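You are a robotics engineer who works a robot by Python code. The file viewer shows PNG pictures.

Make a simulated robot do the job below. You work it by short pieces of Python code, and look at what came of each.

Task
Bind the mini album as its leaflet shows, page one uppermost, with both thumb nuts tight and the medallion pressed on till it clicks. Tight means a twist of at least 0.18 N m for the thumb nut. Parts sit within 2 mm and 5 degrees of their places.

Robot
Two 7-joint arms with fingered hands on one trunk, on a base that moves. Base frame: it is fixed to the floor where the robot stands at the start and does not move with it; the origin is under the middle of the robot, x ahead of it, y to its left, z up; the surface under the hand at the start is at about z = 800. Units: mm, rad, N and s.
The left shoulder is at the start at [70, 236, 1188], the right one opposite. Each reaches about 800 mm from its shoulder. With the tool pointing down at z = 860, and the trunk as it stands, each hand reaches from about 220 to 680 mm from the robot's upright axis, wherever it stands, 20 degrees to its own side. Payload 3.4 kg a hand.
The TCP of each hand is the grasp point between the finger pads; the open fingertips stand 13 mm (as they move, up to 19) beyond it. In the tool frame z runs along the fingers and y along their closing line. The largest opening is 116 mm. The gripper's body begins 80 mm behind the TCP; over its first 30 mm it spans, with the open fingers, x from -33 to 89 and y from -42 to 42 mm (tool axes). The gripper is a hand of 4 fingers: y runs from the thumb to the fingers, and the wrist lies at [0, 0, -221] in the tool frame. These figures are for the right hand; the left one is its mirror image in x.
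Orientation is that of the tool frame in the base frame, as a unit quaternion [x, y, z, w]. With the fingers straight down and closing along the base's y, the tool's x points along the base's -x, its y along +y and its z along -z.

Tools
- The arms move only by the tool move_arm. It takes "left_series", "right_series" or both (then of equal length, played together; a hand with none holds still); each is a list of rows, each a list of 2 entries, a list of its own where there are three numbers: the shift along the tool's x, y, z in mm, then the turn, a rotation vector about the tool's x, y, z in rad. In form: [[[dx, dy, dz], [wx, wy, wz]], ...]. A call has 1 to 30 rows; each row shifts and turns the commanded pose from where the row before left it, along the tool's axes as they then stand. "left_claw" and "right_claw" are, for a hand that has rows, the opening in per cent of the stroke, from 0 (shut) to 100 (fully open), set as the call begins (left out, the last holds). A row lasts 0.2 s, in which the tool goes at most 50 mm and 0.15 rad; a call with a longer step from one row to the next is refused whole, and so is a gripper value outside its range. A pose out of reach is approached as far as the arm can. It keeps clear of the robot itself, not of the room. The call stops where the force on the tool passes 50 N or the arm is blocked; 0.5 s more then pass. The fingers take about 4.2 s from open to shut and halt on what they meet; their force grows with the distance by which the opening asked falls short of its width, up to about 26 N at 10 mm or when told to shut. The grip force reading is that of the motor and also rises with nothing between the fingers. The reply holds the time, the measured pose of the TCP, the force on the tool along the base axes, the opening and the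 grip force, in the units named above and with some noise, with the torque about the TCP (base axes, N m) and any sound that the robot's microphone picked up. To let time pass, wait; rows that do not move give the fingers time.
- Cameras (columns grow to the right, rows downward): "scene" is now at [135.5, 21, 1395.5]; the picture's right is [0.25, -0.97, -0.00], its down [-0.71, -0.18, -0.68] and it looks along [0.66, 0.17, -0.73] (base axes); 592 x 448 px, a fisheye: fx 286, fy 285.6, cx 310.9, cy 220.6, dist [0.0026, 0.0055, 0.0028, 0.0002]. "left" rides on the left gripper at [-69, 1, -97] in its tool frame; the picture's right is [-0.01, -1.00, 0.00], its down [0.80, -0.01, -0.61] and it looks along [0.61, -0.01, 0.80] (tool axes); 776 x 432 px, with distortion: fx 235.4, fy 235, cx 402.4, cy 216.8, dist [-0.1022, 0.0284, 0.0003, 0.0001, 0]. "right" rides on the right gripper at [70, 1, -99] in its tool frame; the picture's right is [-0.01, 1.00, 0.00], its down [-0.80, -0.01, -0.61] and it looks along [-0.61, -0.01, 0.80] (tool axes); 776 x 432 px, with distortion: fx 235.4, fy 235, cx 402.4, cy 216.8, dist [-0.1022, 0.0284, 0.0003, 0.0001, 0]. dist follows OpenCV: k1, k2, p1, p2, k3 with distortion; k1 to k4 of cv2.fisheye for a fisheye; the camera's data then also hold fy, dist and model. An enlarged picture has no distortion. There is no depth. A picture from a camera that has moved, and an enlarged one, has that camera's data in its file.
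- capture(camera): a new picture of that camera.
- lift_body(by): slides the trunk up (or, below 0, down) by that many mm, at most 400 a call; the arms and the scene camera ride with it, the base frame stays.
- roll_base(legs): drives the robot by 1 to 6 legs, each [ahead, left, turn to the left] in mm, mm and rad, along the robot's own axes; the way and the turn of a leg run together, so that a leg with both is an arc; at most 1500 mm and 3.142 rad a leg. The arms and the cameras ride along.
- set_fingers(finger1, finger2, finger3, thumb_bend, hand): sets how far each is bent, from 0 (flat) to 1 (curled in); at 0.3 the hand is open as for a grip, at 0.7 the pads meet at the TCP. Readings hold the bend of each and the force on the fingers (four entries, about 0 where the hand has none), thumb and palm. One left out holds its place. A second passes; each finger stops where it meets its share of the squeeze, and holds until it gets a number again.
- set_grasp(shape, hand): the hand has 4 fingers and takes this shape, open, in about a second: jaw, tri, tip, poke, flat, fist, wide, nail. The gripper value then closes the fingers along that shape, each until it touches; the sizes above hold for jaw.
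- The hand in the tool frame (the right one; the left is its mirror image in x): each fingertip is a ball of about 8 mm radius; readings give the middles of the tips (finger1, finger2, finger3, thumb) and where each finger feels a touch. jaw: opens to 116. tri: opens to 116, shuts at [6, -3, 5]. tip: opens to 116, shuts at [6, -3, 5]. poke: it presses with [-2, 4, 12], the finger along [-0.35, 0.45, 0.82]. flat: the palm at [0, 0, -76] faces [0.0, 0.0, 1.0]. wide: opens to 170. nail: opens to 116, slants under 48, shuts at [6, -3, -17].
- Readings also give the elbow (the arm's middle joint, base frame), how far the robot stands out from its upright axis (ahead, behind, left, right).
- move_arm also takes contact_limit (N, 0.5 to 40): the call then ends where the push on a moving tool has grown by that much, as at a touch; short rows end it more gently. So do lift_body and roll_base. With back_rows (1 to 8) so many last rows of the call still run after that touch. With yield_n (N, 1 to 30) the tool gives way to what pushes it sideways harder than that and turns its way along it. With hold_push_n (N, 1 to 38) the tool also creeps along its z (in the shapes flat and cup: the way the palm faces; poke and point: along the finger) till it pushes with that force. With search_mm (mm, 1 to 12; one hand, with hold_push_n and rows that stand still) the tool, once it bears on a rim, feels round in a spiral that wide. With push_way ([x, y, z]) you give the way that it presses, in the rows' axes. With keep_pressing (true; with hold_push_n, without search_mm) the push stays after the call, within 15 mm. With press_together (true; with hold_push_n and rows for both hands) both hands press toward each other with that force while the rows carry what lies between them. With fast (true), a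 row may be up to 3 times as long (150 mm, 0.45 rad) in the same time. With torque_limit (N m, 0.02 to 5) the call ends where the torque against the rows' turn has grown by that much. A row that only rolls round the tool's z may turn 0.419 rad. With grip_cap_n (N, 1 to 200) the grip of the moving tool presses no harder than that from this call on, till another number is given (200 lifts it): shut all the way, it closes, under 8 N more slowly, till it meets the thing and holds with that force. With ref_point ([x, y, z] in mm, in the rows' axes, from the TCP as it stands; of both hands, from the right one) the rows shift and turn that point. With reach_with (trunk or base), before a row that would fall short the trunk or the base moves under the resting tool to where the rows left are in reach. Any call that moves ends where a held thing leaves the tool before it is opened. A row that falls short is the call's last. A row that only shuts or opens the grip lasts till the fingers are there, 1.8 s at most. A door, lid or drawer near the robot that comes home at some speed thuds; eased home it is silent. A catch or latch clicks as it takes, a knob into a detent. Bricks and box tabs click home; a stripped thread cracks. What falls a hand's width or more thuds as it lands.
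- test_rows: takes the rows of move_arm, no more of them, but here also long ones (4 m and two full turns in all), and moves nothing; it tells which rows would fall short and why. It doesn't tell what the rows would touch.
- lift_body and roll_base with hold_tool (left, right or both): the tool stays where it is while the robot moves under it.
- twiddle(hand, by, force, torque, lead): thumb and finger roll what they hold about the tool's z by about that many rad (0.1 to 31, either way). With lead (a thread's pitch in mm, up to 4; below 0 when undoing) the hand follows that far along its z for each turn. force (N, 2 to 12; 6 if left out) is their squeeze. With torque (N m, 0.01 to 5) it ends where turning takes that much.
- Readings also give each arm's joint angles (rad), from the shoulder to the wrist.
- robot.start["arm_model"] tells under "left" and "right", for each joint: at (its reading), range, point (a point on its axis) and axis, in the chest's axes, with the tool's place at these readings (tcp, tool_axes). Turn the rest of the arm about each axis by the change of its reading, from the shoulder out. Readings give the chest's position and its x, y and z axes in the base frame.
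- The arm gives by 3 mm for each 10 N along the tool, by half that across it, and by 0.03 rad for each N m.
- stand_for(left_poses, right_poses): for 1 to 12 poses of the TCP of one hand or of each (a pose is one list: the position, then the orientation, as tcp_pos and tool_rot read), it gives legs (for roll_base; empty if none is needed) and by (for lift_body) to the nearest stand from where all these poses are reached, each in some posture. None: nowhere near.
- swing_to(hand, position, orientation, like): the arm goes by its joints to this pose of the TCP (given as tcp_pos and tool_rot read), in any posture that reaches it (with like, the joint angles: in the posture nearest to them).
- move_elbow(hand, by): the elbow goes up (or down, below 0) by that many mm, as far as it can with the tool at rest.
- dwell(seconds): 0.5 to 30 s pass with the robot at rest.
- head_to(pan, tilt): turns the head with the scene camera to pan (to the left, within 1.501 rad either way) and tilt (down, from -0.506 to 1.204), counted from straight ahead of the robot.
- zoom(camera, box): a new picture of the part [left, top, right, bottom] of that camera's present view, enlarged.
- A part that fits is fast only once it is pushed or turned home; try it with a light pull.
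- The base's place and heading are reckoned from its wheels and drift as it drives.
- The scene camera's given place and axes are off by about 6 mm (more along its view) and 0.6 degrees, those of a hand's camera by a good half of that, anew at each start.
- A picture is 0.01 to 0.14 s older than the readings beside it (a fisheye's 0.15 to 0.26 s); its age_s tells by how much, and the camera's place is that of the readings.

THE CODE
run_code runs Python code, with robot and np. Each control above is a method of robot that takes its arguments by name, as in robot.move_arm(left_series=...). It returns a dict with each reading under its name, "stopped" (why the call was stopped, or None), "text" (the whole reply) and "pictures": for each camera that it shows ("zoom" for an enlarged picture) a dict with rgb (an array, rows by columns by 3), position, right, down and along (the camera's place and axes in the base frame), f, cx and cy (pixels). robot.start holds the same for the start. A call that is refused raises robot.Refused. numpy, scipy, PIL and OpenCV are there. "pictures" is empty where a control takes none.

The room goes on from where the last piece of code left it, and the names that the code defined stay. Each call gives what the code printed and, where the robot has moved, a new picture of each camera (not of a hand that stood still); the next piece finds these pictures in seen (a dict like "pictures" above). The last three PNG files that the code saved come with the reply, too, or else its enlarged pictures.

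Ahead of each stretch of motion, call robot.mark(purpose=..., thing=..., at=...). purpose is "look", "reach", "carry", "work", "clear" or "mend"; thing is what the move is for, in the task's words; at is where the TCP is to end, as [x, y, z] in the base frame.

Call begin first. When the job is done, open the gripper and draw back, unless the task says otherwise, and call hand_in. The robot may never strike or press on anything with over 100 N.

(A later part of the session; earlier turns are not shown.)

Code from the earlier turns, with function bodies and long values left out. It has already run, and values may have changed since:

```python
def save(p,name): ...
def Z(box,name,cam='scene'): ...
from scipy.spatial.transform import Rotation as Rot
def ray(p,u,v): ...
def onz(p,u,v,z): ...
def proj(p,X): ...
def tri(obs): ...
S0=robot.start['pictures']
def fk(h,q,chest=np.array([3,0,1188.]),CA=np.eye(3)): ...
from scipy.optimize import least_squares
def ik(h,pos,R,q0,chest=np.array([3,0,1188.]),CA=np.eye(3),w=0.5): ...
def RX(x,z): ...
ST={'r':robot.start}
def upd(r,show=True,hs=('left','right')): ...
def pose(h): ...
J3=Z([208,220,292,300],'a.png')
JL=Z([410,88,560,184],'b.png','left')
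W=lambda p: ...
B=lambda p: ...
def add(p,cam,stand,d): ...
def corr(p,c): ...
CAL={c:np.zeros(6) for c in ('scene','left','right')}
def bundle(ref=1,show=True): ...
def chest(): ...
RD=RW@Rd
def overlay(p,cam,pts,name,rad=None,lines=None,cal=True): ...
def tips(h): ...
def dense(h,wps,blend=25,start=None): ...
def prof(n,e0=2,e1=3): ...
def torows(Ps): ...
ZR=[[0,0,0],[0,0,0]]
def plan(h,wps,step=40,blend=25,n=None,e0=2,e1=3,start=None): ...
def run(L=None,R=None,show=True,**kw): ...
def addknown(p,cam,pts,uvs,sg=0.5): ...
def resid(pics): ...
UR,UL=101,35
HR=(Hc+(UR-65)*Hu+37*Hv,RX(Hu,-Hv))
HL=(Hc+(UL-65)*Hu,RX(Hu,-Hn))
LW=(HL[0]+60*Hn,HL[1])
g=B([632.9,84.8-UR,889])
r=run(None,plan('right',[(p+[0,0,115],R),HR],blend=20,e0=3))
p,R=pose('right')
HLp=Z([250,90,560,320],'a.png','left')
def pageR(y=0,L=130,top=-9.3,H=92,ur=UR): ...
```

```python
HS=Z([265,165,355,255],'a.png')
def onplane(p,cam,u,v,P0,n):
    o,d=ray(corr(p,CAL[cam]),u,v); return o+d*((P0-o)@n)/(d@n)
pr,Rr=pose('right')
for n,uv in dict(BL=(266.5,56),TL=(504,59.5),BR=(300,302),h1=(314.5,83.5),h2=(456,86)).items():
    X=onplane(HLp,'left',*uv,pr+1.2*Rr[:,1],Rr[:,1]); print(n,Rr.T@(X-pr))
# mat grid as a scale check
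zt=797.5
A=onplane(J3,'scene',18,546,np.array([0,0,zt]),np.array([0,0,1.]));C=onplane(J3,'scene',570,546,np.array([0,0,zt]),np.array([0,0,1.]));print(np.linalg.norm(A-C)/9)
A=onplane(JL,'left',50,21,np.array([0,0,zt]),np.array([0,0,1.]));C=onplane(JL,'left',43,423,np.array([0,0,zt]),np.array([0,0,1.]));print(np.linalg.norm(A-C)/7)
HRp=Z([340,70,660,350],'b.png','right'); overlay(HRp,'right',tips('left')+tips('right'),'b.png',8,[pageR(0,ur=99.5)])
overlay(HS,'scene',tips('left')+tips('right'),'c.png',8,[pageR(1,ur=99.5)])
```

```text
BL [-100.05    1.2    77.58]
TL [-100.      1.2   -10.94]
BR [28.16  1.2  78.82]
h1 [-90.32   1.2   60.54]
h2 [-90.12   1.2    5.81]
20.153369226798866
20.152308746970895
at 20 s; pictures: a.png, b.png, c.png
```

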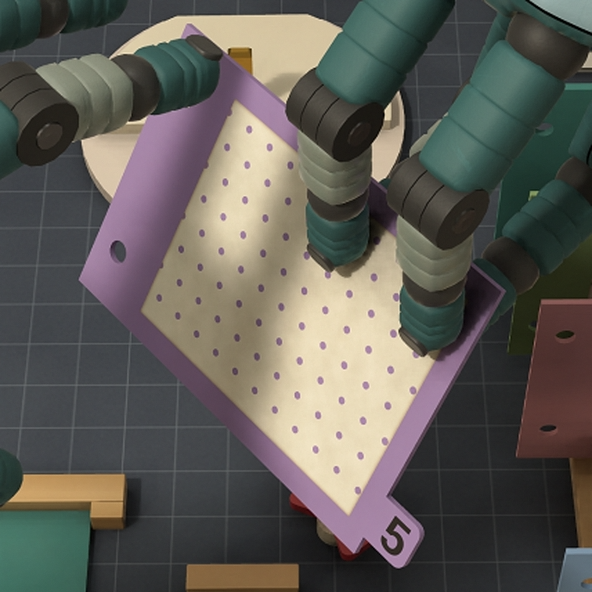

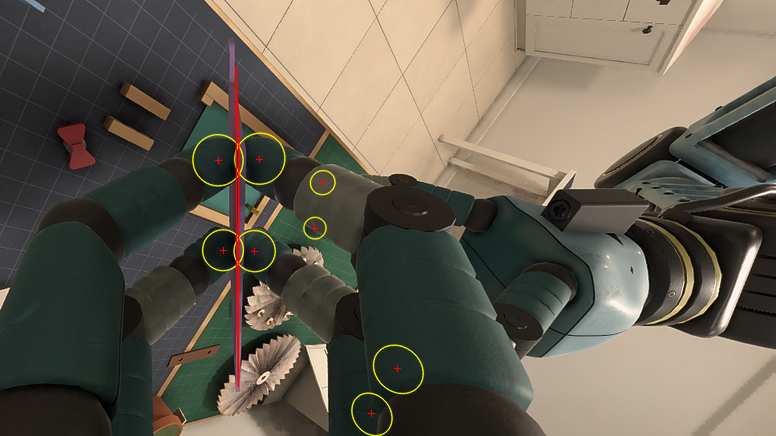

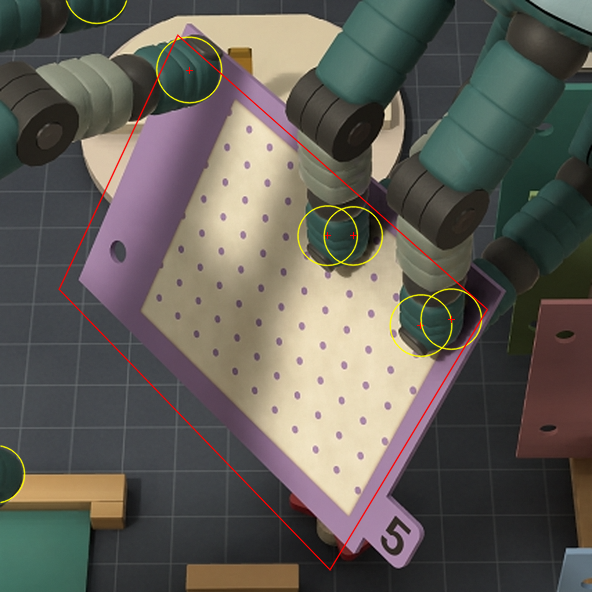

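```python
cl=lambda p: corr(p,CAL['left']); cs=lambda p: corr(p,CAL['scene']); cr=lambda p: corr(p,CAL['right'])
pl,Rl=pose('left'); Q={}
for n,a,b in (('BL',(79,279),(266.5,56)),('TL',(187,24),(504,59.5)),('BR',(348,553),(300,302)),('h1',(117.5,251),(314.5,83.5))):
    X,e=tri([(cs(HS),*a),(cl(HLp),*b)]); Q[n]=X; print(n,Rl.T@(X-pl),e)
print(np.linalg.norm(Q['BL']-Q['TL']),np.linalg.norm(Q['BL']-Q['BR']))
def pnp(p,cam,model,uv,P0,R0,rotprior=None):
    q=corr(p,CAL[cam]); model=np.array(model,float); uv=np.array(uv,float)
    def f(x):
        res=(proj(q,P0+x[:3]+model@(R0@Rot.from_rotvec(x[3:]/100).as_matrix()).T)-uv).ravel()
        return np.r_[res,x[3:]/100/rotprior] if rotprior is not None else res
    s=least_squares(f,np.zeros(6)); return P0+s.x[:3],R0@Rot.from_rotvec(s.x[3:]/100).as_matrix(),s.fun
# page frame as the left tool: x=u, y=-v, z=-n ; origin mid hole edge
for Lg,Wd,hs in ((128,90,55.5),(130,90,55.6),(130,91,56)):
    P0,R0,e=pnp(HLp,'left',[[0,Wd/2,0],[0,-Wd/2,0],[Lg,Wd/2,0],[10,hs/2,0],[10,-hs/2,0]],[(266.5,56),(504,59.5),(300,302),(314.5,83.5),(456,86)],pl+Rl@[-35,0,60],Rl)
    print(Lg,Wd,Rl.T@(P0-pl),np.degrees(Rot.from_matrix(Rl.T@R0).as_rotvec()),e)
print(np.degrees(Rot.from_matrix(Rl.T@RX(Rr[:,0],-Rr[:,1])).as_rotvec()))
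```

```text
BL [-33.35  41.77  68.33] [0.2, 0.2]
TL [-33.88 -49.4   63.88] [0.6, 0.6]
BR [96.37 41.92 65.05] [1.4, 1.4]
h1 [-23.53  23.88  67.03] [0.4, 0.4]
91.28285324150912 129.75847698932583
128 90 [-33.87  -4.16  64.26] [-0.55  1.12  0.66] [-0.   -0.23  0.09  0.04  0.02  0.    0.06  0.33 -0.17 -0.13]
130 90 [-33.86  -4.32  64.17] [-1.43 -0.05  0.91] [-0.1  -0.25 -0.02  0.19  0.08  0.01  0.1   0.27 -0.03 -0.22]
130 91 [-33.41  -4.22  65.95] [-0.76  0.73  0.73] [-0.12 -0.12  0.14  0.23  0.05  0.03  0.18  0.15 -0.24 -0.29]
[0.67 0.39 0.28]
at 20 s; pictures: none, as the robot has not moved
```

```python
T=(pl+Rl@[1,-4.2,61],Rl@Rot.from_rotvec(np.radians([0,0.5,0.7])).as_matrix())
robot.mark(purpose='reach',thing='page 5',at=T[0].tolist())
r=run(plan('left',[T],step=16),None,left_claw=89,show='both')
print(r['left_fingertips'])
HLp2=Z([230,90,580,330],'a.png','left'); HRp=Z([360,150,480,250],'b.png','right'); HS=Z([265,165,355,255],'c.png')
overlay(HRp,'right',tips('left'),'b.png',8)
```

```text
t 21.9 stopped: None
  left [678.1  62.7 978.3] F [ 0.1 -0.1 -0.6] w 103.9 grip 0.1 ff [0.0, 0.0, 0.1, 0.0, 0.0, 0.0] q [ 0.72  0.89 -0.97  2.27 -2.33  0.87  0.36]
  right [ 631.7   14.2 1004.8] F [-0.5 -0.6 -0.3] w 0.1 grip 12.1 ff [10.7, 9.8, 9.9, 0.0, 10.8, 0.1] q [ 1.58  0.58 -1.58  1.56 -0.98  1.41  1.81]
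  extra {'right_touch': [[18.4, 1.4, 4.0], [-19.6, 0.7, 4.3], [-19.2, -1.0, 3.6], [19.3, -1.0, 3.6]], "left joints allow a turn about the tool's z of": [4.538, -3.491]}
[[-19.3, 59.0, 4.8], [18.4, 59.6, 4.1], [18.9, -58.8, 5.3], [-19.5, -59.0, 5.5]]
at 22 s; pictures: scene, left, a.png, c.png, b.png
```

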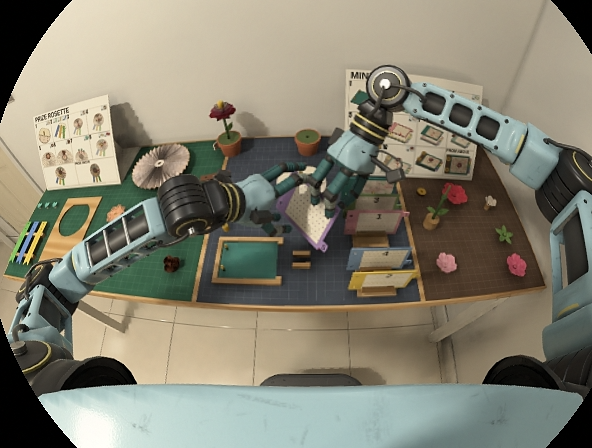

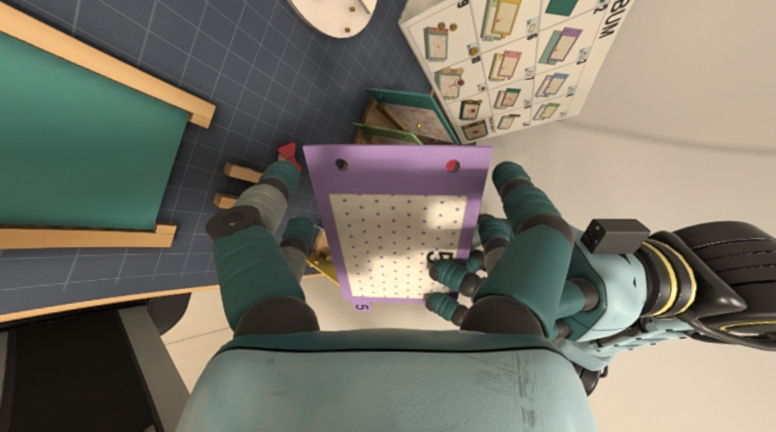

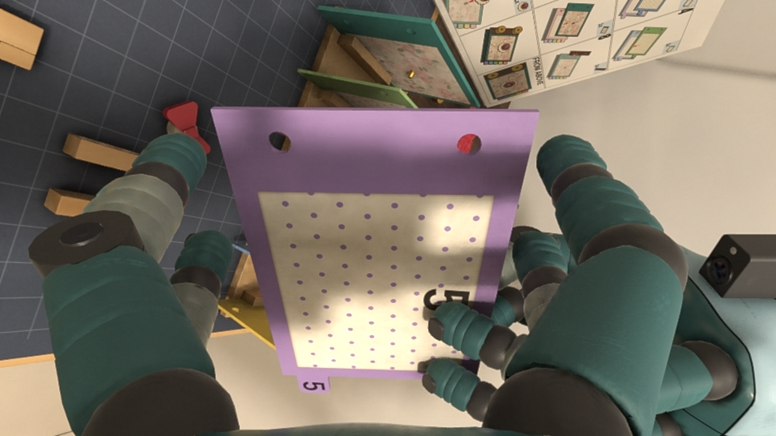

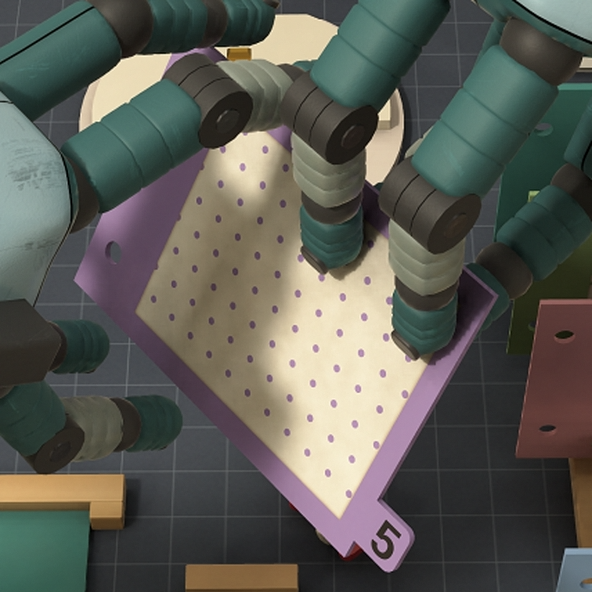

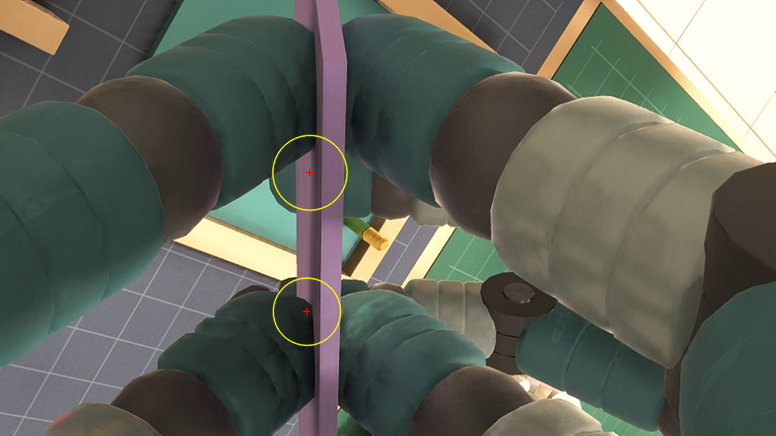

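```python
pl,Rl=pose('left')
uv2=[(211,108.5),(539,113.5),(281.5,374.5),(279.5,141.5),(469,144.5)]; uv1=[(266.5,56),(504,59.5),(300,302),(314.5,83.5),(456,86)]
Xs=[tri([(cl(HLp),*a),(cl(HLp2),*b)]) for a,b in zip(uv1,uv2)]
for X,e in Xs: print(Rl.T@(X-pl),e)
for Lg,Wd,hs in ((128,90,55.5),(130,90,55.6),(130,91,56)):
    P0,R0,e=pnp(HLp2,'left',[[0,Wd/2,0],[0,-Wd/2,0],[Lg,Wd/2,0],[10,hs/2,0],[10,-hs/2,0]],uv2,pl+Rl@[-35,0,5],Rl)
    print(Lg,Wd,Rl.T@(P0-pl),np.degrees(Rot.from_matrix(Rl.T@R0).as_rotvec()),e)
```

```text
[-34.77  45.34   5.59] [0.4, 0.4]
[-37.92 -42.38  -6.28] [0.1, 0.1]
[100.1   46.64   9.53] [0.3, 0.3]
[-25.04  27.62   5.15] [0.3, 0.3]
[-26.88 -27.22  -0.79] [0.1, 0.1]
128 90 [-35.    -0.38   3.35] [ 1.91 -0.07 -0.08] [ 0.49 -0.7  -0.57 -0.98 -0.1  -0.18 -0.68  0.87  0.83  1.01]
130 90 [-34.95  -0.54   3.4 ] [ 1.29 -0.76  0.19] [ 0.33 -0.74 -0.78 -0.75  0.04 -0.14 -0.62  0.78  1.06  0.88]
130 91 [-34.54  -0.4    4.46] [ 1.75 -0.3  -0.01] [ 0.35 -0.56 -0.52 -0.73 -0.04 -0.13 -0.54  0.65  0.74  0.8 ]
at 22 s; pictures: none, as the robot has not moved
```

```python
r=run([ZR]*4,None,left_claw=0,grip_cap_n=8,show='both')
print(r['left_fingertips'])
```

```text
t 23.6 stopped: None
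  left [677.8  62.5 979.2] F [0.8 0.  0. ] w 88.1 grip 8.2 ff [7.0, 6.4, 6.6, 0.0, 7.2, 0.0] q [ 0.72  0.89 -0.97  2.26 -2.33  0.87  0.36]
  right [ 631.5   14.4 1004.8] F [-1.5  0.2  1. ] w 0.1 grip 11.9 ff [10.8, 9.9, 9.4, 0.0, 11.1, 0.0] q [ 1.58  0.58 -1.58  1.56 -0.98  1.41  1.81]
  extra {'left_mean force': [0.45, -0.32, 0.15], 'left_touch': [[-19.2, 47.0, 4.1], [17.4, 45.5, 5.2], [19.5, -46.2, 1.6], [-18.7, -44.8, 1.1]], 'right_mean force': [-0.45, 0.16, -0.33], 'right_touch': [[18.4, 1.0, 4.0], [-19.0, 0.7, 3.4], [-18.3, -0.4, 4.4], [18.9, -0.7, 4.1]], "left joints allow a turn about the tool's z of": [4.538, -3.491]}
[[-18.7, 51.8, 5.8], [19.0, 51.6, 4.8], [18.6, -52.0, 4.4], [-19.3, -50.8, 4.7]]
at 24 s; pictures: scene, left
```

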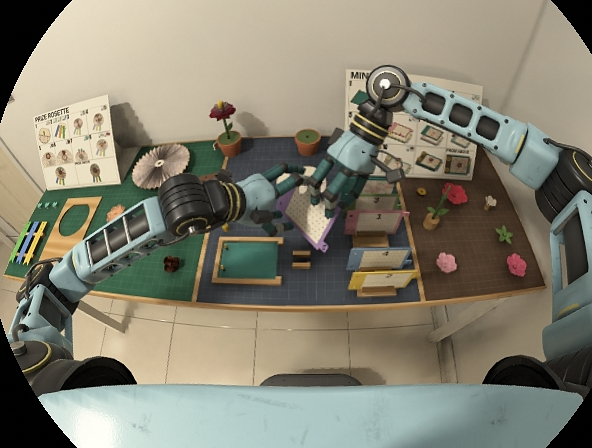

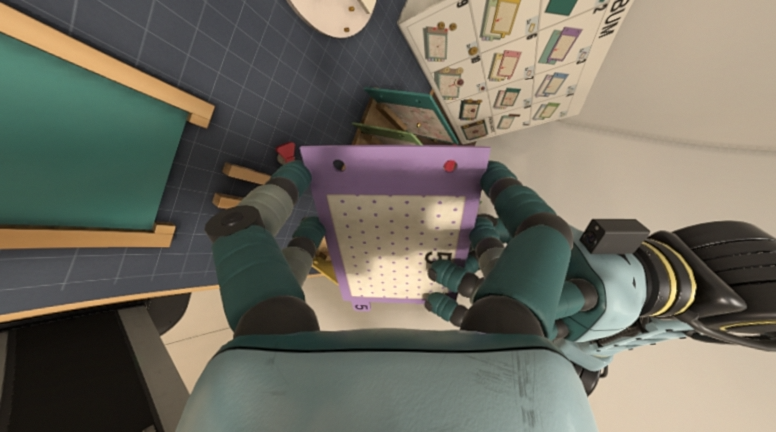

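```python
robot.mark(purpose='clear',thing='page 5',at=pose('right')[0].tolist())
r=run(None,[ZR]*2,right_claw=20,show='both')
assert min(np.array(r['left_finger forces'])[[0,1,2,4]])>3
JA=(B([614.85,341.4,872]),RD)
pr,Rr=pose('right')
rowsR=plan('right',[(pr+Rr@[20,0,-40],Rr),(B([589.6,-17,985]),RD),(B([589.6,-17,935]),RD)],blend=[15,30])
rowsL=[ZR]*3+plan('left',[(JA[0]+[0,0,35],RD),JA],blend=30)
print(len(rowsL),len(rowsR),robot.test_rows(left_series=rowsL)['text'])
robot.mark(purpose='carry',thing='page 5',at=JA[0].tolist())
r=run(rowsL,rowsR)
A1=Z([290,50,510,190],'a.png','left')
```

```text
t 25.0 stopped: None
  left [677.7  62.5 979.1] F [-0.5 -0.7  0.3] w 88.0 grip 8.7 ff [7.1, 6.7, 6.6, 0.0, 7.1, 0.0] q [ 0.72  0.89 -0.97  2.27 -2.33  0.87  0.36]
  right [ 631.6   14.3 1004.9] F [-0.6 -0.2  0. ] w 24.8 grip 0.1 ff [0.1, 0.1, 0.1, 0.1, 0.0, 0.1] q [ 1.58  0.58 -1.58  1.56 -0.98  1.41  1.81]
  extra {'left_mean force': [0.47, 0.06, -0.14], 'left_touch': [[-19.5, 46.5, 4.8], [17.7, 46.2, 5.5], [18.4, -46.6, 2.1], [-18.2, -44.9, 2.1]], 'right_mean force': [-0.12, 0.12, -0.02], "right joints allow a turn about the tool's z of": [1.745, -4.887]}
16 13 every row is in reach
left fingertips at the last pose, as now bent (base frame): [[625.0, 240.0, 867.0], [617.0, 203.0, 867.0], [719.0, 183.0, 867.0], [726.0, 220.0, 867.0]]
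t 28.7 stopped: None
  left [672.5 211.2 871.6] F [ 0.  -0.1  1.2] w 88.4 grip 8.0 ff [7.1, 6.7, 6.6, 0.1, 7.2, 0.0] q [ 0.83  0.77 -1.    1.93 -2.05  1.74  0.97]
  right [ 574.5 -133.9  935. ] F [ 0.2 -0.2  0. ] w 24.9 grip 0.1 ff [0.1, 0.1, 0.1, 0.0, 0.0, 0.0] q [ 1.61  0.97 -1.71  2.1  -1.6   1.47  1.13]
  extra {'left_touch': [[-18.5, 46.9, 5.0], [18.4, 46.0, 5.8], [18.7, -46.0, 2.5], [-17.4, -45.3, 2.1]], "left joints allow a turn about the tool's z of": [4.014, -2.094], "right joints allow a turn about the tool's z of": [1.745, -4.014]}
at 29 s; pictures: scene, right, left, a.png
```

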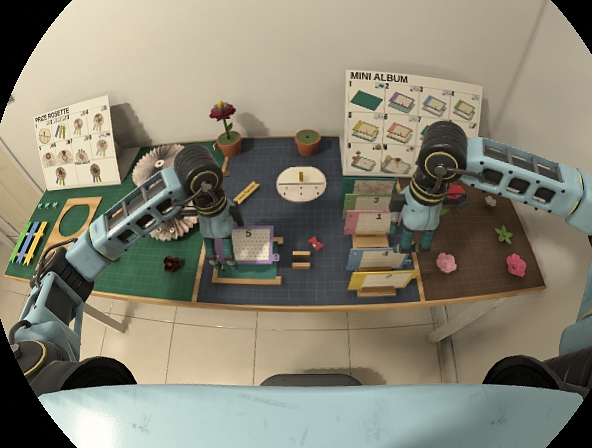

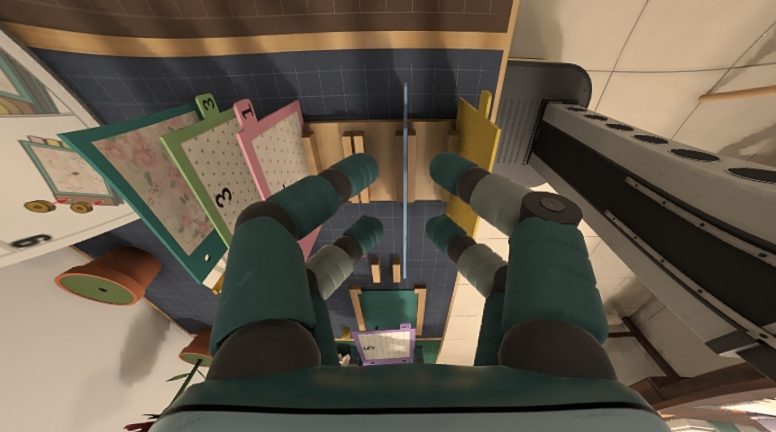

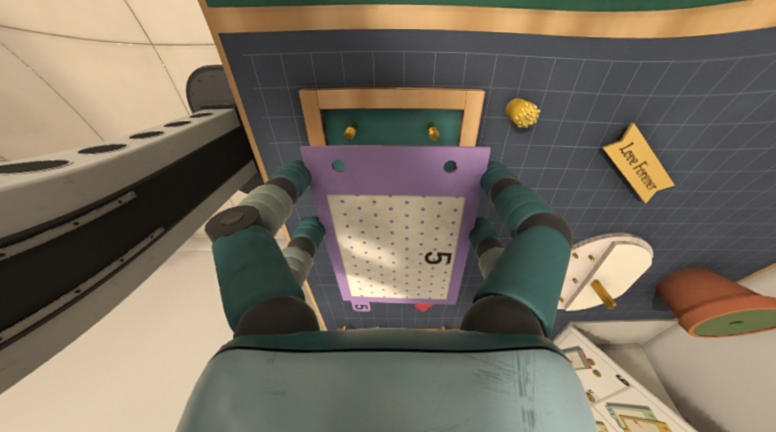

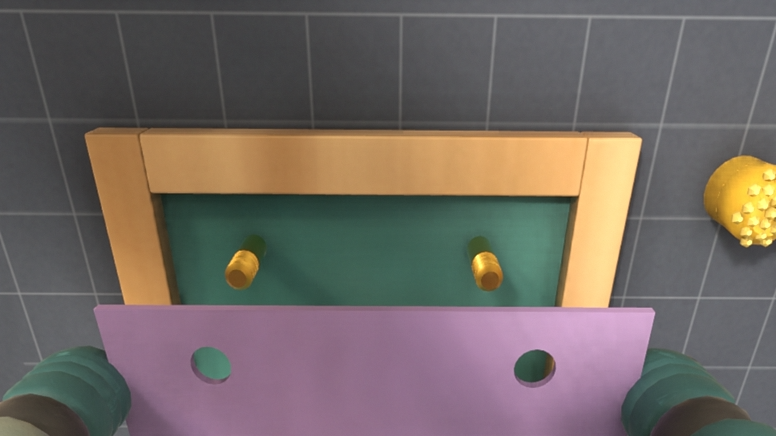

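```python
HSP=55.5
def pair(p,uvs,cam='left',sp=HSP,dz=0):
    q=corr(p,CAL[cam]); (o,d1),(o,d2)=ray(q,*uvs[0]),ray(q,*uvs[1]); d1=d1/-d1[2]; d2=d2/-d2[2]
    from scipy.optimize import brentq
    h=brentq(lambda h: np.linalg.norm(d1*(h+dz/2)-d2*(h-dz/2))-sp,20,900); return o+d1*(h+dz/2),o+d2*(h-dz/2)
def align(p,posts,holes,dz=0):
    P1,P2=pair(p,posts); H1,H2=pair(p,holes,dz=dz); pl,Rl=pose('left')
    ang=lambda A,C: np.arctan2((C-A)[1],(C-A)[0])
    da=ang(P1,P2)-ang(H1,H2); Rz=Rot.from_euler('z',da).as_matrix(); Pm,Hm=(P1+P2)/2,(H1+H2)/2
    print('posts',W(P1),W(P2),'holes',W(H1),W(H2),'in tool',Rl.T@(Hm-pl),'shift',W(Pm-Hm),'turn',np.degrees(da))
    return Pm+Rz@(pl-Hm),Rz@Rl
Tt=align(A1,[(237,279),(490,280.5)],[(211,365.5),(534.7,368.3)],dz=1.0)
print(W(Tt[0]),W(pose('left')[0]),np.degrees(Rot.from_matrix(RD.T@pose('left')[1]).as_rotvec()))
print([W(x) for x in pair(A1,[(85.5,133),(641.5,137.5)],sp=121.5)])
A2=Z([280,130,510,320],'b.png','left')
```

```text
posts [586.16 365.96 826.7 ] [641.66 365.94 826.7 ] holes [589.02 364.65 867.85] [644.51 364.87 868.85] in tool [-23.74   0.11   3.22] shift [ -2.86   1.19 -41.64] turn -0.24766325805947978
[613.94 342.22 829.96] [616.9  341.03 871.6 ] [ 0.09  0.07 -0.05]
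[array([553.27, 391.33, 808.17]), array([674.77, 391.25, 808.17])]
at 29 s; pictures: b.png
```

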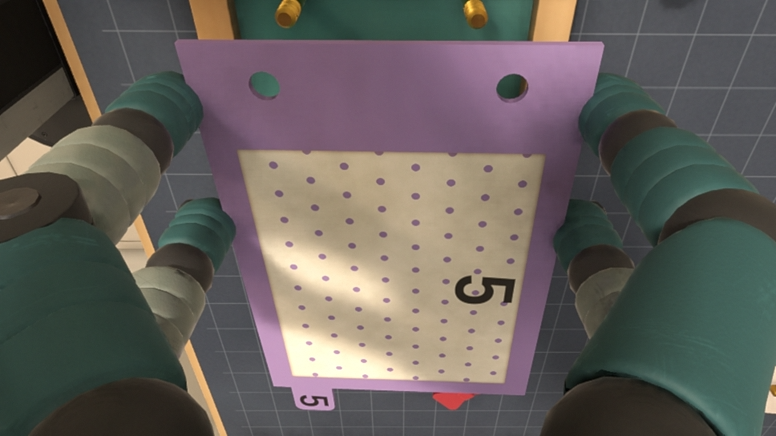

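```python
T=(Tt[0]+[0,0,3.5],Tt[1])
robot.mark(purpose='carry',thing='page 5',at=(T[0]-[0,0,11]).tolist())
r=run(plan('left',[T],step=12),None)
print(W(pose('left')[0]-T[0]))
A3=Z([315,135,475,200],'a.png','left')
```

```text
t 30.1 stopped: None
  left [669.8 213.  832.3] F [ 0.  -0.1 -0.1] w 88.4 grip 7.6 ff [7.1, 6.6, 6.7, 0.1, 7.1, 0.0] q [ 0.77  0.77 -1.05  1.9  -2.12  1.65  0.95]
  extra {'left_touch': [[-19.1, 46.8, 4.7], [18.2, 46.2, 4.8], [19.6, -46.4, 1.6], [-18.2, -45.1, 2.1]], "left joints allow a turn about the tool's z of": [4.014, -2.443]}
[-0.05  0.04 -1.16]
at 30 s; pictures: scene, left, a.png
```

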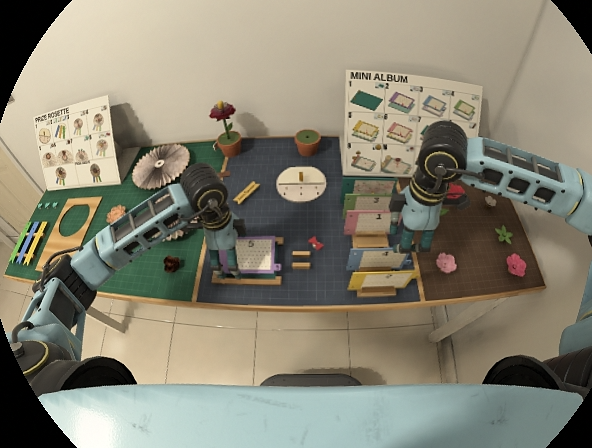

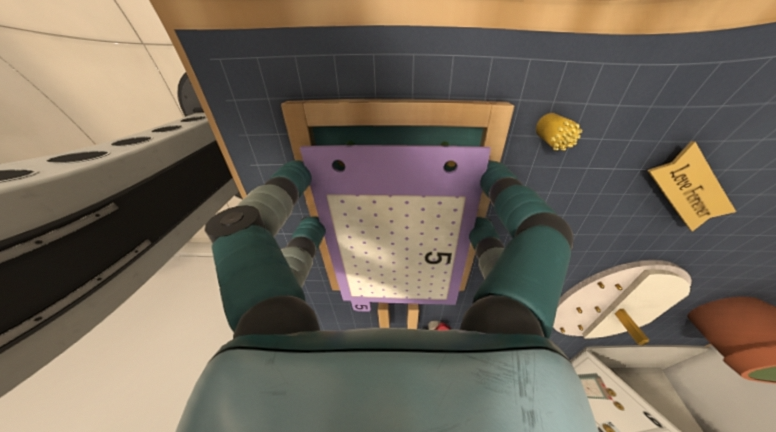

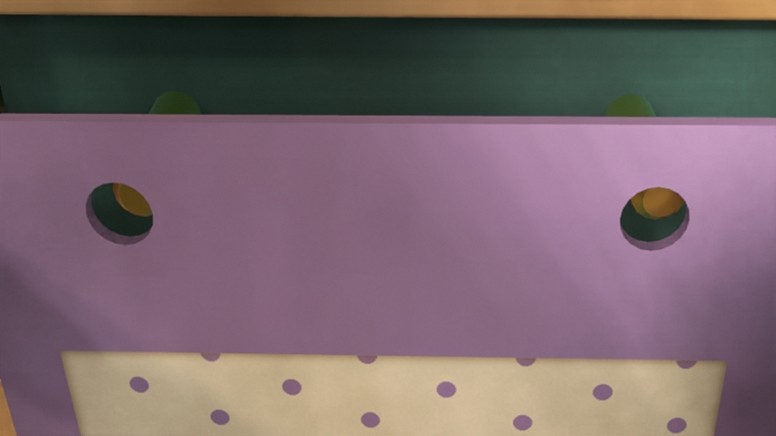

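```python
Tt=align(A3,[(137.5,198),(662,200)],[(119.7,213.5),(654.7,218.5)],dz=1.0); print(W(Tt[0]))
print([W(x) for x in pair(A3,[(176,115),(631,118)])],[W(x) for x in pair(A1,[(254,247),(479,248)])])
print(W(A3['position']),W(seen['left']['position']))
```

```text
posts [584.65 365.65 825.95] [640.15 365.74 825.95] holes [583.3  365.17 828.74] [638.79 365.39 829.74] in tool [-23.04   2.83   3.02] shift [ 1.36  0.41 -3.29] turn -0.13636914262270902
[615.2  342.65 829.01]
[array([584.77, 366.13, 803.01]), array([640.27, 366.09, 803.01])] [array([586.12, 366.18, 803.38]), array([641.62, 366.26, 803.38])]
[611.94 409.51 929.5 ] [611.94 409.51 929.5 ]
at 30 s; pictures: none, as the robot has not moved
```

```python
r=robot.capture(camera='left'); print(r.keys()); print(r['text'][:400])
for i in range(4):
    p=robot.capture(camera='left')['pictures']['left']; print(W(p['position']),p['right'].tolist(),p['along'].tolist())
print(W(A1['position']),A1['right'].tolist(),A1['along'].tolist())
pl,Rl=pose('left'); print(W(pl),np.degrees(Rot.from_matrix(RD.T@Rl).as_rotvec()))
for h in ('left','right'):
    p=S0[h]; R=Rot.from_quat(robot.start[h+'_tool_rot']).as_matrix(); print(R.T@(p['position']-robot.start[h+'_tcp_pos']),(R.T@np.stack([p['right'],p['down'],p['along']],1)).tolist())
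```

```text
dict_keys(['stopped', 'text', 'taken', 'pictures'])
taken
[611.94 409.51 929.5 ] [0.9818, -0.19, -0.0005] [-0.1161, -0.5976, -0.7934]
[611.94 409.51 929.5 ] [0.9818, -0.19, -0.0005] [-0.1161, -0.5976, -0.7934]
[611.94 409.51 929.5 ] [0.9818, -0.19, -0.0005] [-0.1161, -0.5976, -0.7934]
[611.94 409.51 929.5 ] [0.9818, -0.19, -0.0005] [-0.1161, -0.5976, -0.7934]
[617.48 408.91 968.8 ] [0.9818, -0.1898, 0.0015] [-0.1142, -0.5971, -0.7941]
[613.89 342.25 832.3 ] [ 0.09  0.07 -0.05]
[-68.61  -0.3  -97.14] [[-0.0096013807986192, 0.7959126093873905, 0.6054093875906124], [-1.0, -0.0081, -0.0053], [0.0006807986192013807, -0.6055093873906126, 0.7959124093875904]]
[ 69.    1.5 -98.4] [[-0.0096, -0.7956, -0.6058], [1.0, -0.008, -0.0053], [-0.0007, -0.6058, 0.7956]]
at 30 s; pictures: none, as the robot has not moved
```

```python
r=upd(robot.dwell(seconds=0.5)); print(W(pose('left')[0]),r['chest position'],r['chest axes'],r['robot x, y, heading'])
A3=Z([315,135,475,200],'a.png','left'); print(W(A3['position']),A3['age_s'])
```

```text
t 30.6 stopped: None
  left [669.8 212.8 832.4] F [-1.2 -0.3  0.9] w 88.4 grip 8.0 ff [7.0, 6.7, 6.6, 0.1, 7.1, 0.0] q [ 0.77  0.77 -1.05  1.9  -2.12  1.65  0.95]
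  right [ 574.5 -133.8  935.1] F [ 0.5  0.5 -0.1] w 24.9 grip 0.1 ff [0.1, 0.1, 0.1, 0.1, 0.0, 0.0] q [ 1.61  0.97 -1.71  2.1  -1.6   1.47  1.13]
  extra {'left_mean force': [-0.06, -0.35, -0.24], 'left_touch': [[-18.3, 46.9, 5.5], [17.6, 45.8, 5.1], [18.7, -45.5, 1.7], [-18.4, -45.5, 1.8]], 'right_mean force': [0.07, 0.09, -0.25]}
[613.93 342.06 832.4 ] [218.0, 126.8, 1187.5] [[0.9799, -0.1997, -0.0026], [0.1997, 0.9799, 0.0001], [0.0025, -0.0006, 1.0]] [215.4, 125.7, -0.199]
[611.89 409.3  929.5 ] 0.025
at 31 s; pictures: scene, a.png
```

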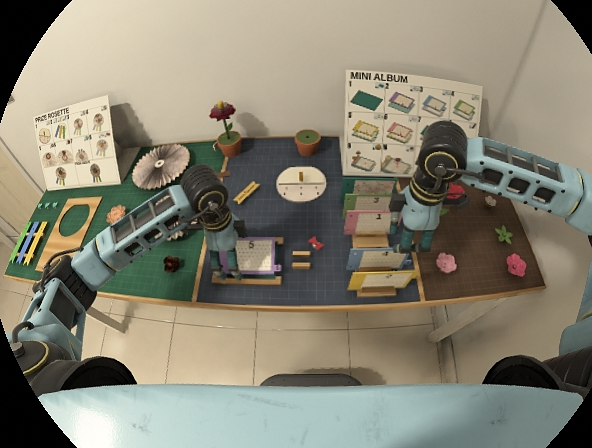

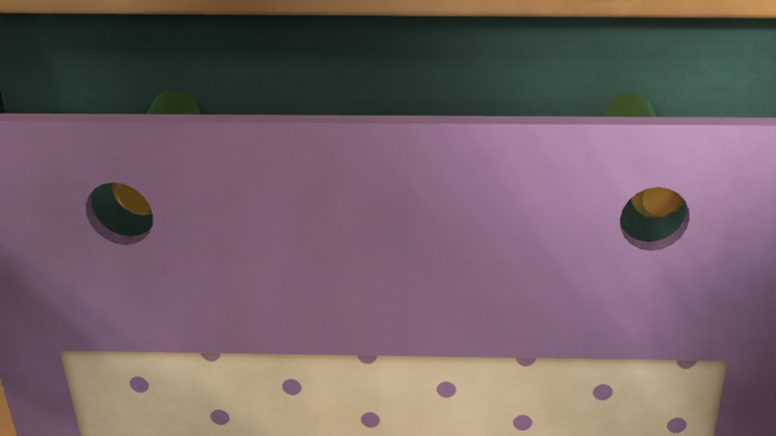

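```python
def rel(h,moves):
    R=pose(h)[1]; return [[(R.T@B(m)).tolist(),[0,0,0]] for m in moves]
r=run(rel('left',[[1.2,0.5,-0.3],[0,0,-1.2],[0,0,-2],[0,0,-2],[0,0,-2],[0,0,-2]]),None,contact_limit=3)
print(W(pose('left')[0]))
A3=Z([315,135,475,200],'a.png','left'); print(W(A3['position']))
```

```text
t 32.3 stopped: None
  left [671.6 214.  823.9] F [-0.5 -1.  -0.6] w 88.4 grip 8.0 ff [7.1, 6.7, 6.5, 0.1, 7.3, 0.0] q [ 0.76  0.77 -1.06  1.88 -2.13  1.63  0.94]
  extra {'left_touch': [[-19.3, 46.4, 4.8], [18.3, 46.1, 5.0], [19.5, -46.0, 2.5], [-18.3, -44.8, 1.9]], "left joints allow a turn about the tool's z of": [4.014, -2.443]}
[615.46 343.59 823.9 ]
[611.92 410.12 920.6 ]
at 32 s; pictures: scene, left, a.png
```

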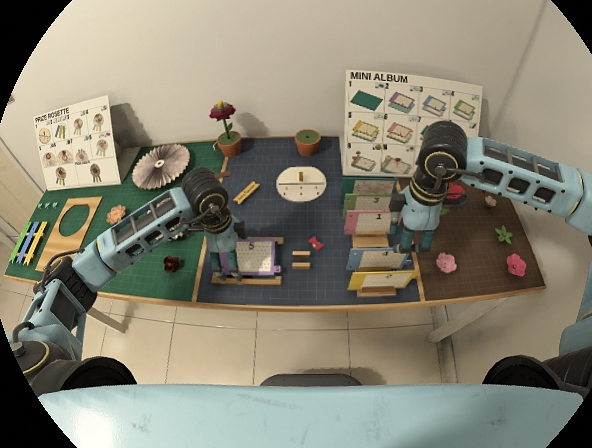

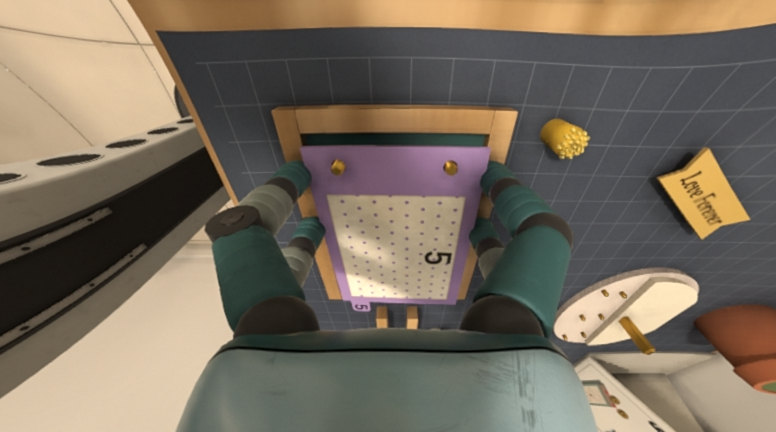

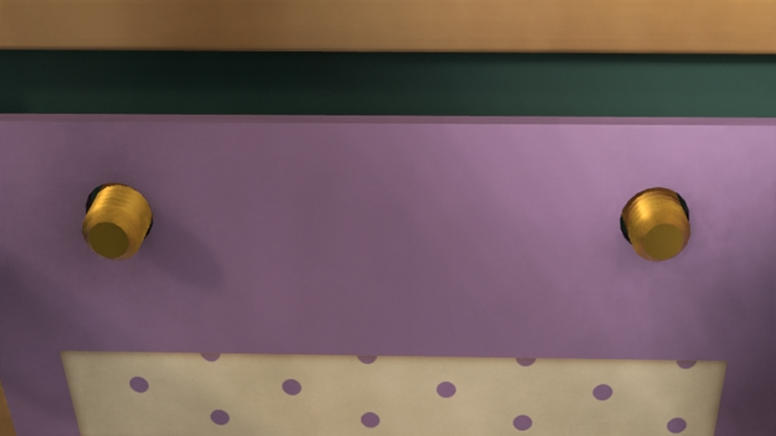

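```python
print([W(x) for x in pair(A3,[(108,241),(664,242)])])
THREAD=pose('left')
robot.mark(purpose='clear',thing='page 5',at=pose('left')[0].tolist())
r=run(rel('left',[[0,0,-1.2],[0,0,0]]),None,left_claw=92)
A4=Z([270,95,530,320],'a.png','left'); a=Z([208,220,292,300],'b.png')
```

```text
[array([583.56, 365.59, 825.88]), array([639.06, 365.75, 825.88])]
t 33.2 stopped: None
  left [669.1 213.5 822.5] F [0.  0.6 0.4] w 107.7 grip 0.0 ff [0.1, 0.1, 0.1, 0.1, 0.0, 0.0] q [ 0.76  0.77 -1.06  1.88 -2.13  1.63  0.94]
  extra {"left joints allow a turn about the tool's z of": [4.014, -2.443]}
at 33 s; pictures: scene, left, a.png, b.png
```

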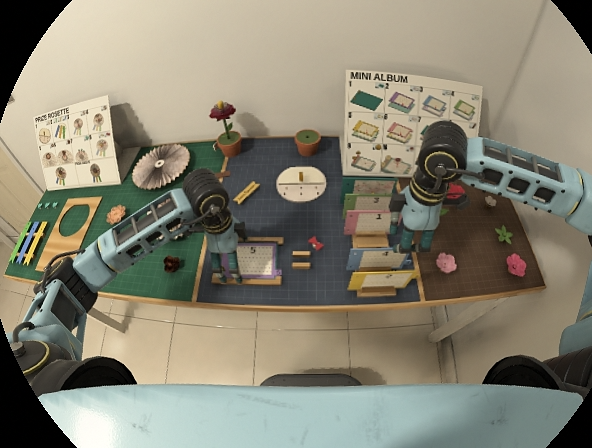

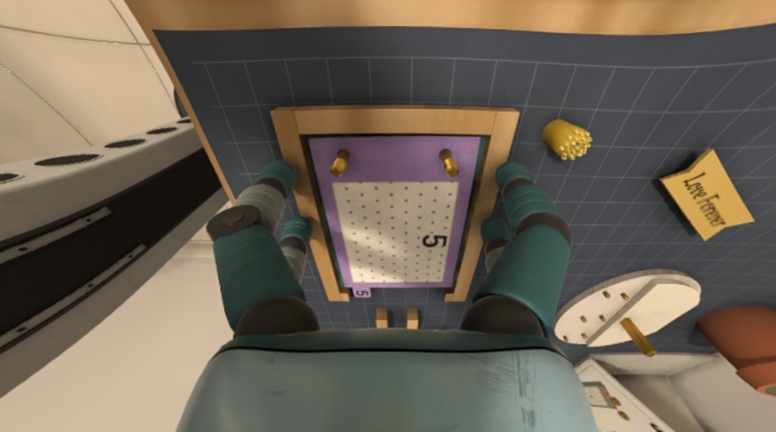

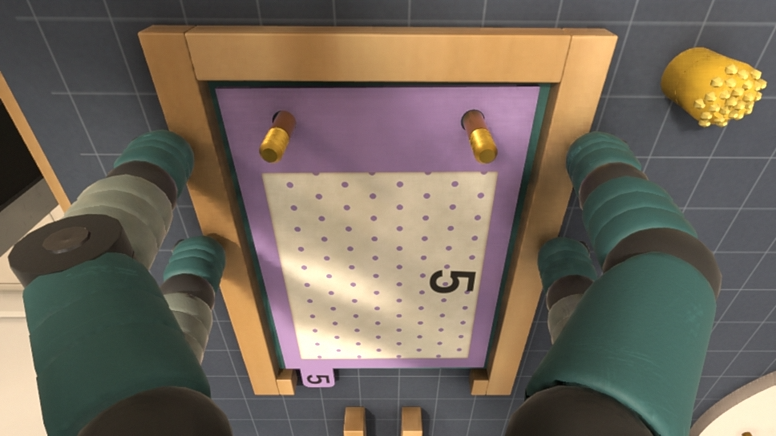

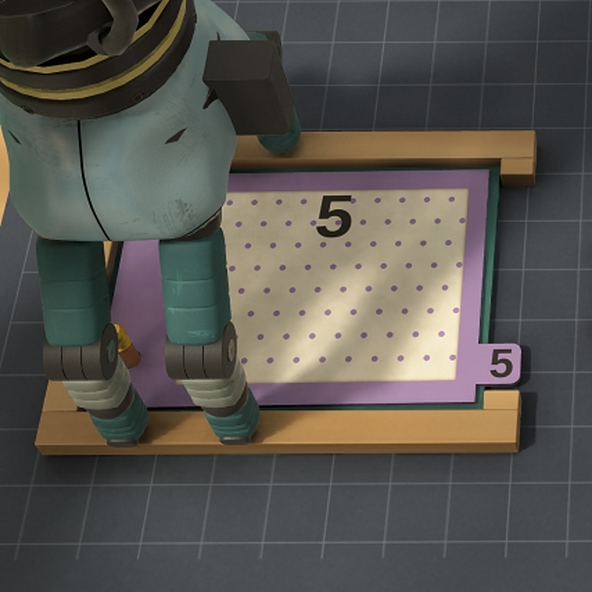

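```python
CMD={h:pose(h) for h in ('left','right')}
def cmdpos(h):
    t=robot.test_rows(**{h+'_series':[ZR]})['text']; F=np.array(eval(t.split('(base frame): ')[1].split('\n')[0]))
    return F.mean(0)-CMD[h][1]@np.array(ST['r'][h+'_fingertips']).mean(0)
for h in CMD: print(h,W(CMD[h][0]),W(cmdpos(h)))
_plan=plan
def plan(h,wps,**k):
    k.setdefault('start',CMD[h]); return _plan(h,wps,**k)
def run(L=None,R=None,both=False,**kw):
    n=max(len(L or []),len(R or []))
    if L is not None: kw['left_series']=L+[ZR]*(n-len(L))
    if R is not None: kw['right_series']=R+[ZR]*(n-len(R))
    r=robot.move_arm(**kw); ST['r']=r
    print('t',r['time_s'],'stopped:',r['stopped'],{k:v for k,v in r.items() if k not in robot.start and 'touch' not in k and 'allow' not in k and 'mean force' not in k})
    for h,rows in (('left',L),('right',R)):
        if rows is not None:
            p,M=CMD[h]
            for d,w in rows: p=p+M@np.array(d,float); M=M@Rot.from_rotvec(w).as_matrix()
            CMD[h]=(p,M)
            if r['stopped'] or 'hold_push_n' in kw or 'yield_n' in kw: CMD[h]=pose(h)
        if rows is not None or both: show(h)
    return r
def show(h):
    r=ST['r']; p,M=pose(h)
    print(' ',h,W(p),'err',W(p-CMD[h][0]).round(1),np.degrees(Rot.from_matrix(CMD[h][1].T@M).as_rotvec()).round(1),'F',W(r.get(h+'_mean force',r[h+'_force'])).round(1),'w',r[h+'_width'],'ff',r[h+'_finger forces'],'touch',r.get(h+'_touch'))
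def held(h,f=3): return min(np.array(ST['r'][h+'_finger forces'])[[0,1,2,4]])>f
HLg=(np.array([677.9,62.6,978.8]),HL[1]@Rot.from_rotvec(np.radians([-0.3,0.4,0.6])).as_matrix())
LW=(HLg[0]-45*HLg[1][:,2],HLg[1])
def fetch(name,a0,l0=84.7,z0=889):
    g=B([a0,l0-UR+1,z0]); robot.mark(purpose='reach',thing=name,at=g.tolist())
    p,M=CMD['left']
    r=run(plan('left',[(p+[0,0,50],M),LW],blend=30),plan('right',[(g,RD)],step=12),left_claw=100)
    assert not r['stopped']
    r=run(None,[ZR]*3,right_claw=0,grip_cap_n=12); assert held('right')
    robot.mark(purpose='carry',thing=name,at=HR[0].tolist())
    r=run(None,plan('right',[(g+[0,0,115+(z0-889)],RD),HR],blend=20,e0=3)); assert held('right')
    return Z([270,110,530,300],'a.png','left')
HLp=fetch('page 4',589.0)
```

```text
left [613.11 342.6  822.5 ] [614.   343.32 823.55]
right [589.64 -16.58 935.1 ] [589.67 -18.09 934.88]
t 36.4 stopped: None {}
  left [ 629.6   225.44 1004.1 ] err [ 1.1  0.6 -0.7] [-0.4 -0.3  0.3] F [0.5 0.2 1.2] w 116.0 ff [0.0, 0.0, 0.0, 0.0, 0.0, 0.1] touch None
  right [589.64 -16.58 889.3 ] err [ 0.6 -1.3  0.3] [ 0.1 -0.1  0.4] F [ 0.3 -0.5 -0.2] w 24.9 ff [0.0, 0.0, 0.0, 0.0, 0.1, 0.0] touch None
t 38.6 stopped: None {}
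  right [589.64 -16.58 889.2 ] err [ 0.6 -1.3  0.2] [ 0.1 -0.1  0.4] F [-0.2  0.1  0.2] w 0.3 ff [9.6, 11.3, 10.1, 0.0, 10.4, 0.0] touch [[18.4, 0.4, 4.9], [-19.5, -0.4, 5.4], [-19.2, -2.6, 4.0], [19.3, -3.3, 4.2]]
t 42.0 stopped: None {}
  right [ 616.74  139.65 1003.9 ] err [ 0.7 -0.9 -1.4] [ 0.  0. -0.] F [-0.3 -0.4  0.1] w 0.2 ff [10.2, 10.9, 11.0, 0.2, 10.3, 0.1] touch [[18.9, 0.0, 4.3], [-19.9, 0.3, 5.2], [-19.3, -2.1, 3.6], [18.7, -2.4, 4.0]]
at 42 s; pictures: scene, right, left, a.png
```

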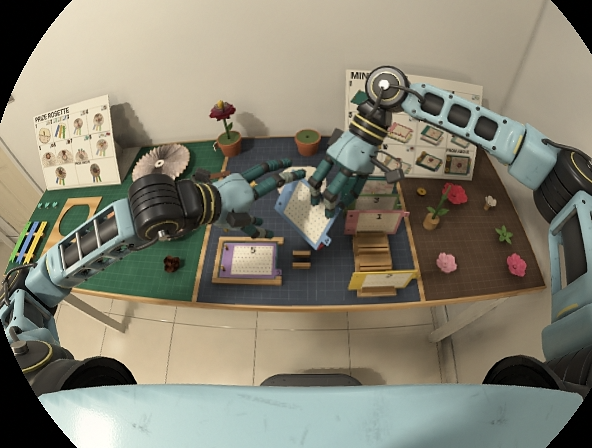

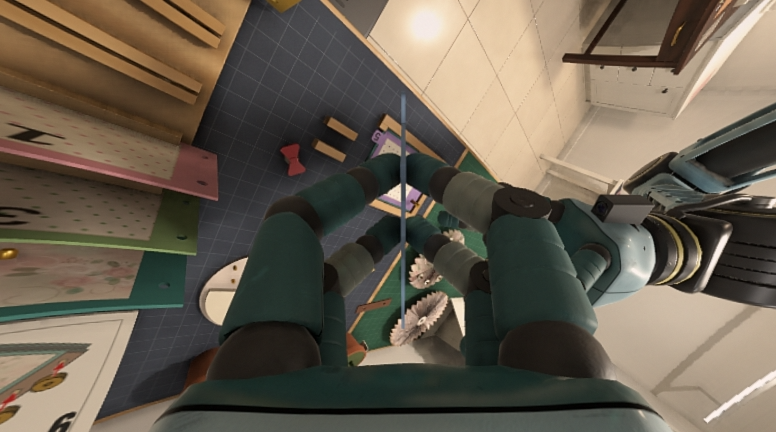

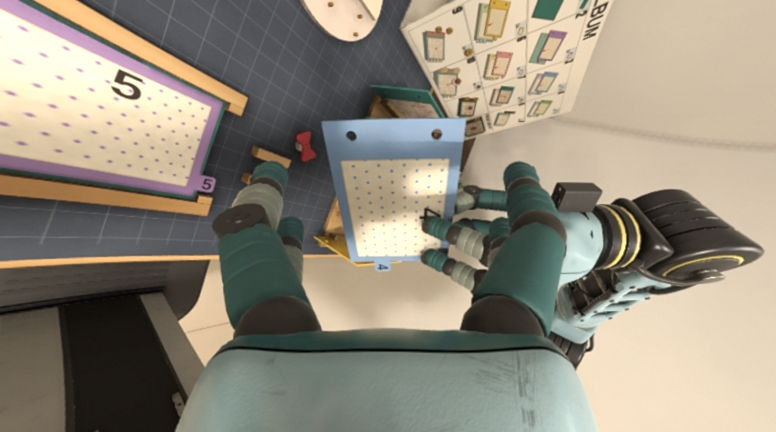

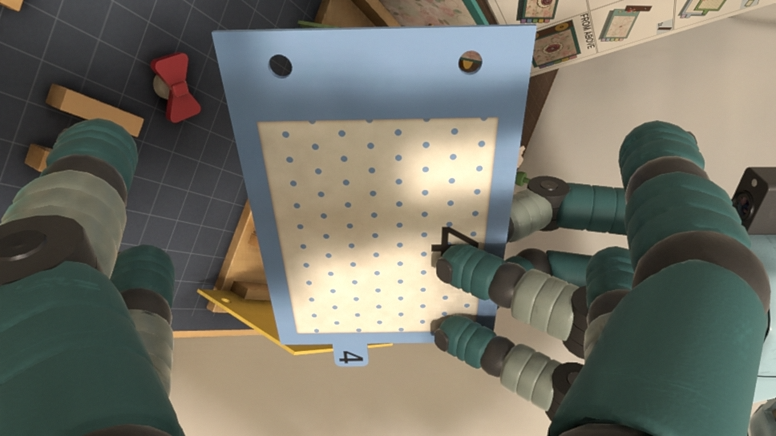

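```python
MOUNT={'left':(np.array([-68.5,-0.55,-97.15]),np.array([[-0.0096,0.7959,0.6054],[-1,-0.0081,-0.0053],[0.0007,-0.6055,0.7959]])),
       'right':(np.array([69.5,1.3,-98.6]),np.array([[-0.0096,-0.7956,-0.6058],[1,-0.008,-0.0053],[-0.0007,-0.6058,0.7956]]))}
def reposed(p,h,T=(np.zeros(3),np.eye(3))):
    q=dict(p); q['position']=T[0]+T[1]@MOUNT[h][0]; q['right'],q['down'],q['along']=(T[1]@MOUNT[h][1]).T; return q
def pagepose(p,uv,Lg=129,Wd=90.2,hx=10):
    P0,R0,e=pnp(reposed(p,'left'),'left',[[0,Wd/2,0],[0,-Wd/2,0],[Lg,Wd/2,0],[hx,HSP/2,0],[hx,-HSP/2,0]],uv,np.array([-35,0,45.]),np.eye(3),0.03)
    print(P0,np.degrees(Rot.from_matrix(R0).as_rotvec()),e); return P0,R0
PP=pagepose(HLp,[(212,31),(535,25.5),(279,343),(280.3,66),(470.7,62.5)])
```

```text
[-36.36   1.8   47.36] [-1.42 -0.84 -0.85] [ 0.19 -0.24  0.09  0.19  0.28  0.13 -0.31 -0.16 -0.18  0.12 -0.83 -0.49
 -0.5 ]
at 42 s; pictures: none, as the robot has not moved
```

```python
def take(name,PP,claw=89,xe=-34):
    p,M=CMD['left']; dR=Rot.from_rotvec(Rot.from_matrix(PP[1]).as_rotvec()*[0.6,0.6,1]).as_matrix()
    T=(p+M@(PP[0]+dR@[-xe,-0.1,-3.0]),M@dR)
    robot.mark(purpose='reach',thing=name,at=T[0].tolist())
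    r=run(plan('left',[T],step=15),None,left_claw=claw); assert not r['stopped']
    r=run([ZR]*2,None,left_claw=0,grip_cap_n=8,both=True); assert held('left')
    tz=np.array(r['left_touch'])[:,2]; assert tz.max()<8 and tz.min()>-3,tz
def over(name,nxt,z=868):
    robot.mark(purpose='clear',thing=name,at=CMD['right'][0].tolist())
    r=run(None,[ZR]*1,right_claw=20); assert held('left')
    pr,Rr=CMD['right']
    rowsR=plan('right',[(pr+Rr@[20,0,-40],Rr)]+nxt,blend=[15,30,30])
    JA=B([614.0,342.3,z])
    rowsL=[ZR]*3+plan('left',[(JA+[0,0,35],RD),(JA,RD)],blend=30)+[ZR]
    robot.mark(purpose='carry',thing=name,at=JA.tolist())
    r=run(rowsL,rowsR)
    return Z([290,70,500,190],'a.png','left')
above=lambda a0,z=935:[(B([a0,-15.3,985]),RD),(B([a0,-15.3,z]),RD)]
take('page 4',PP)
A1=over('page 4',above(732.3))
```

```text
t 43.4 stopped: None {}
  left [654.12 198.69 977.2 ] err [ 1.1 -0.  -0.9] [ 0.2 -0.   0.1] F [-0.8  0.4  0.1] w 103.4 ff [0.1, 0.0, 0.0, 0.1, 0.0, 0.1] touch None
t 45.3 stopped: None {}
  left [654.2  198.81 977.2 ] err [ 1.2  0.1 -0.9] [ 0.2 -0.2  0. ] F [ 0.3 -0.3 -0.1] w 86.0 ff [7.4, 7.2, 6.8, 0.0, 8.1, 0.0] touch [[-19.1, 46.7, 4.1], [19.3, 46.5, 3.3], [19.3, -46.2, 2.2], [-19.3, -45.6, 3.1]]
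  right [ 616.5   139.81 1004.2 ] err [ 0.4 -0.8 -1.1] [ 0.1 -0.1  0.2] F [-0.3  0.4 -0.1] w 0.6 ff [9.7, 12.6, 11.3, 0.1, 10.6, 0.0] touch [[18.4, 0.2, 4.4], [-19.2, -0.5, 4.4], [-19.0, -1.2, 3.8], [19.1, -2.3, 3.3]]
t 46.5 stopped: None {}
  right [ 616.7   139.85 1004.4 ] err [ 0.6 -0.8 -0.9] [-0.  -0.3  0.2] F [-0.2 -0.1  0.1] w 25.1 ff [0.1, 0.0, 0.0, 0.1, 0.0, 0.1] touch None
t 50.2 stopped: None {}
  left [615.09 342.39 867.3 ] err [ 1.1  0.1 -0.7] [ 0.1 -0.1  0.3] F [-0.6 -0.5  0.7] w 86.0 ff [7.3, 7.1, 6.6, 0.1, 7.9, 0.1] touch [[-19.4, 48.0, 3.2], [18.8, 45.8, 4.9], [18.7, -46.0, 3.5], [-19.3, -44.6, 3.5]]
  right [733.12 -16.07 933.7 ] err [ 0.8 -0.8 -1.3] [ 0.1 -0.2  0.3] F [ 0.2 -0.4  0.2] w 25.1 ff [0.0, 0.1, 0.1, 0.0, 0.1, 0.1] touch None
at 50 s; pictures: scene, right, left, a.png
```

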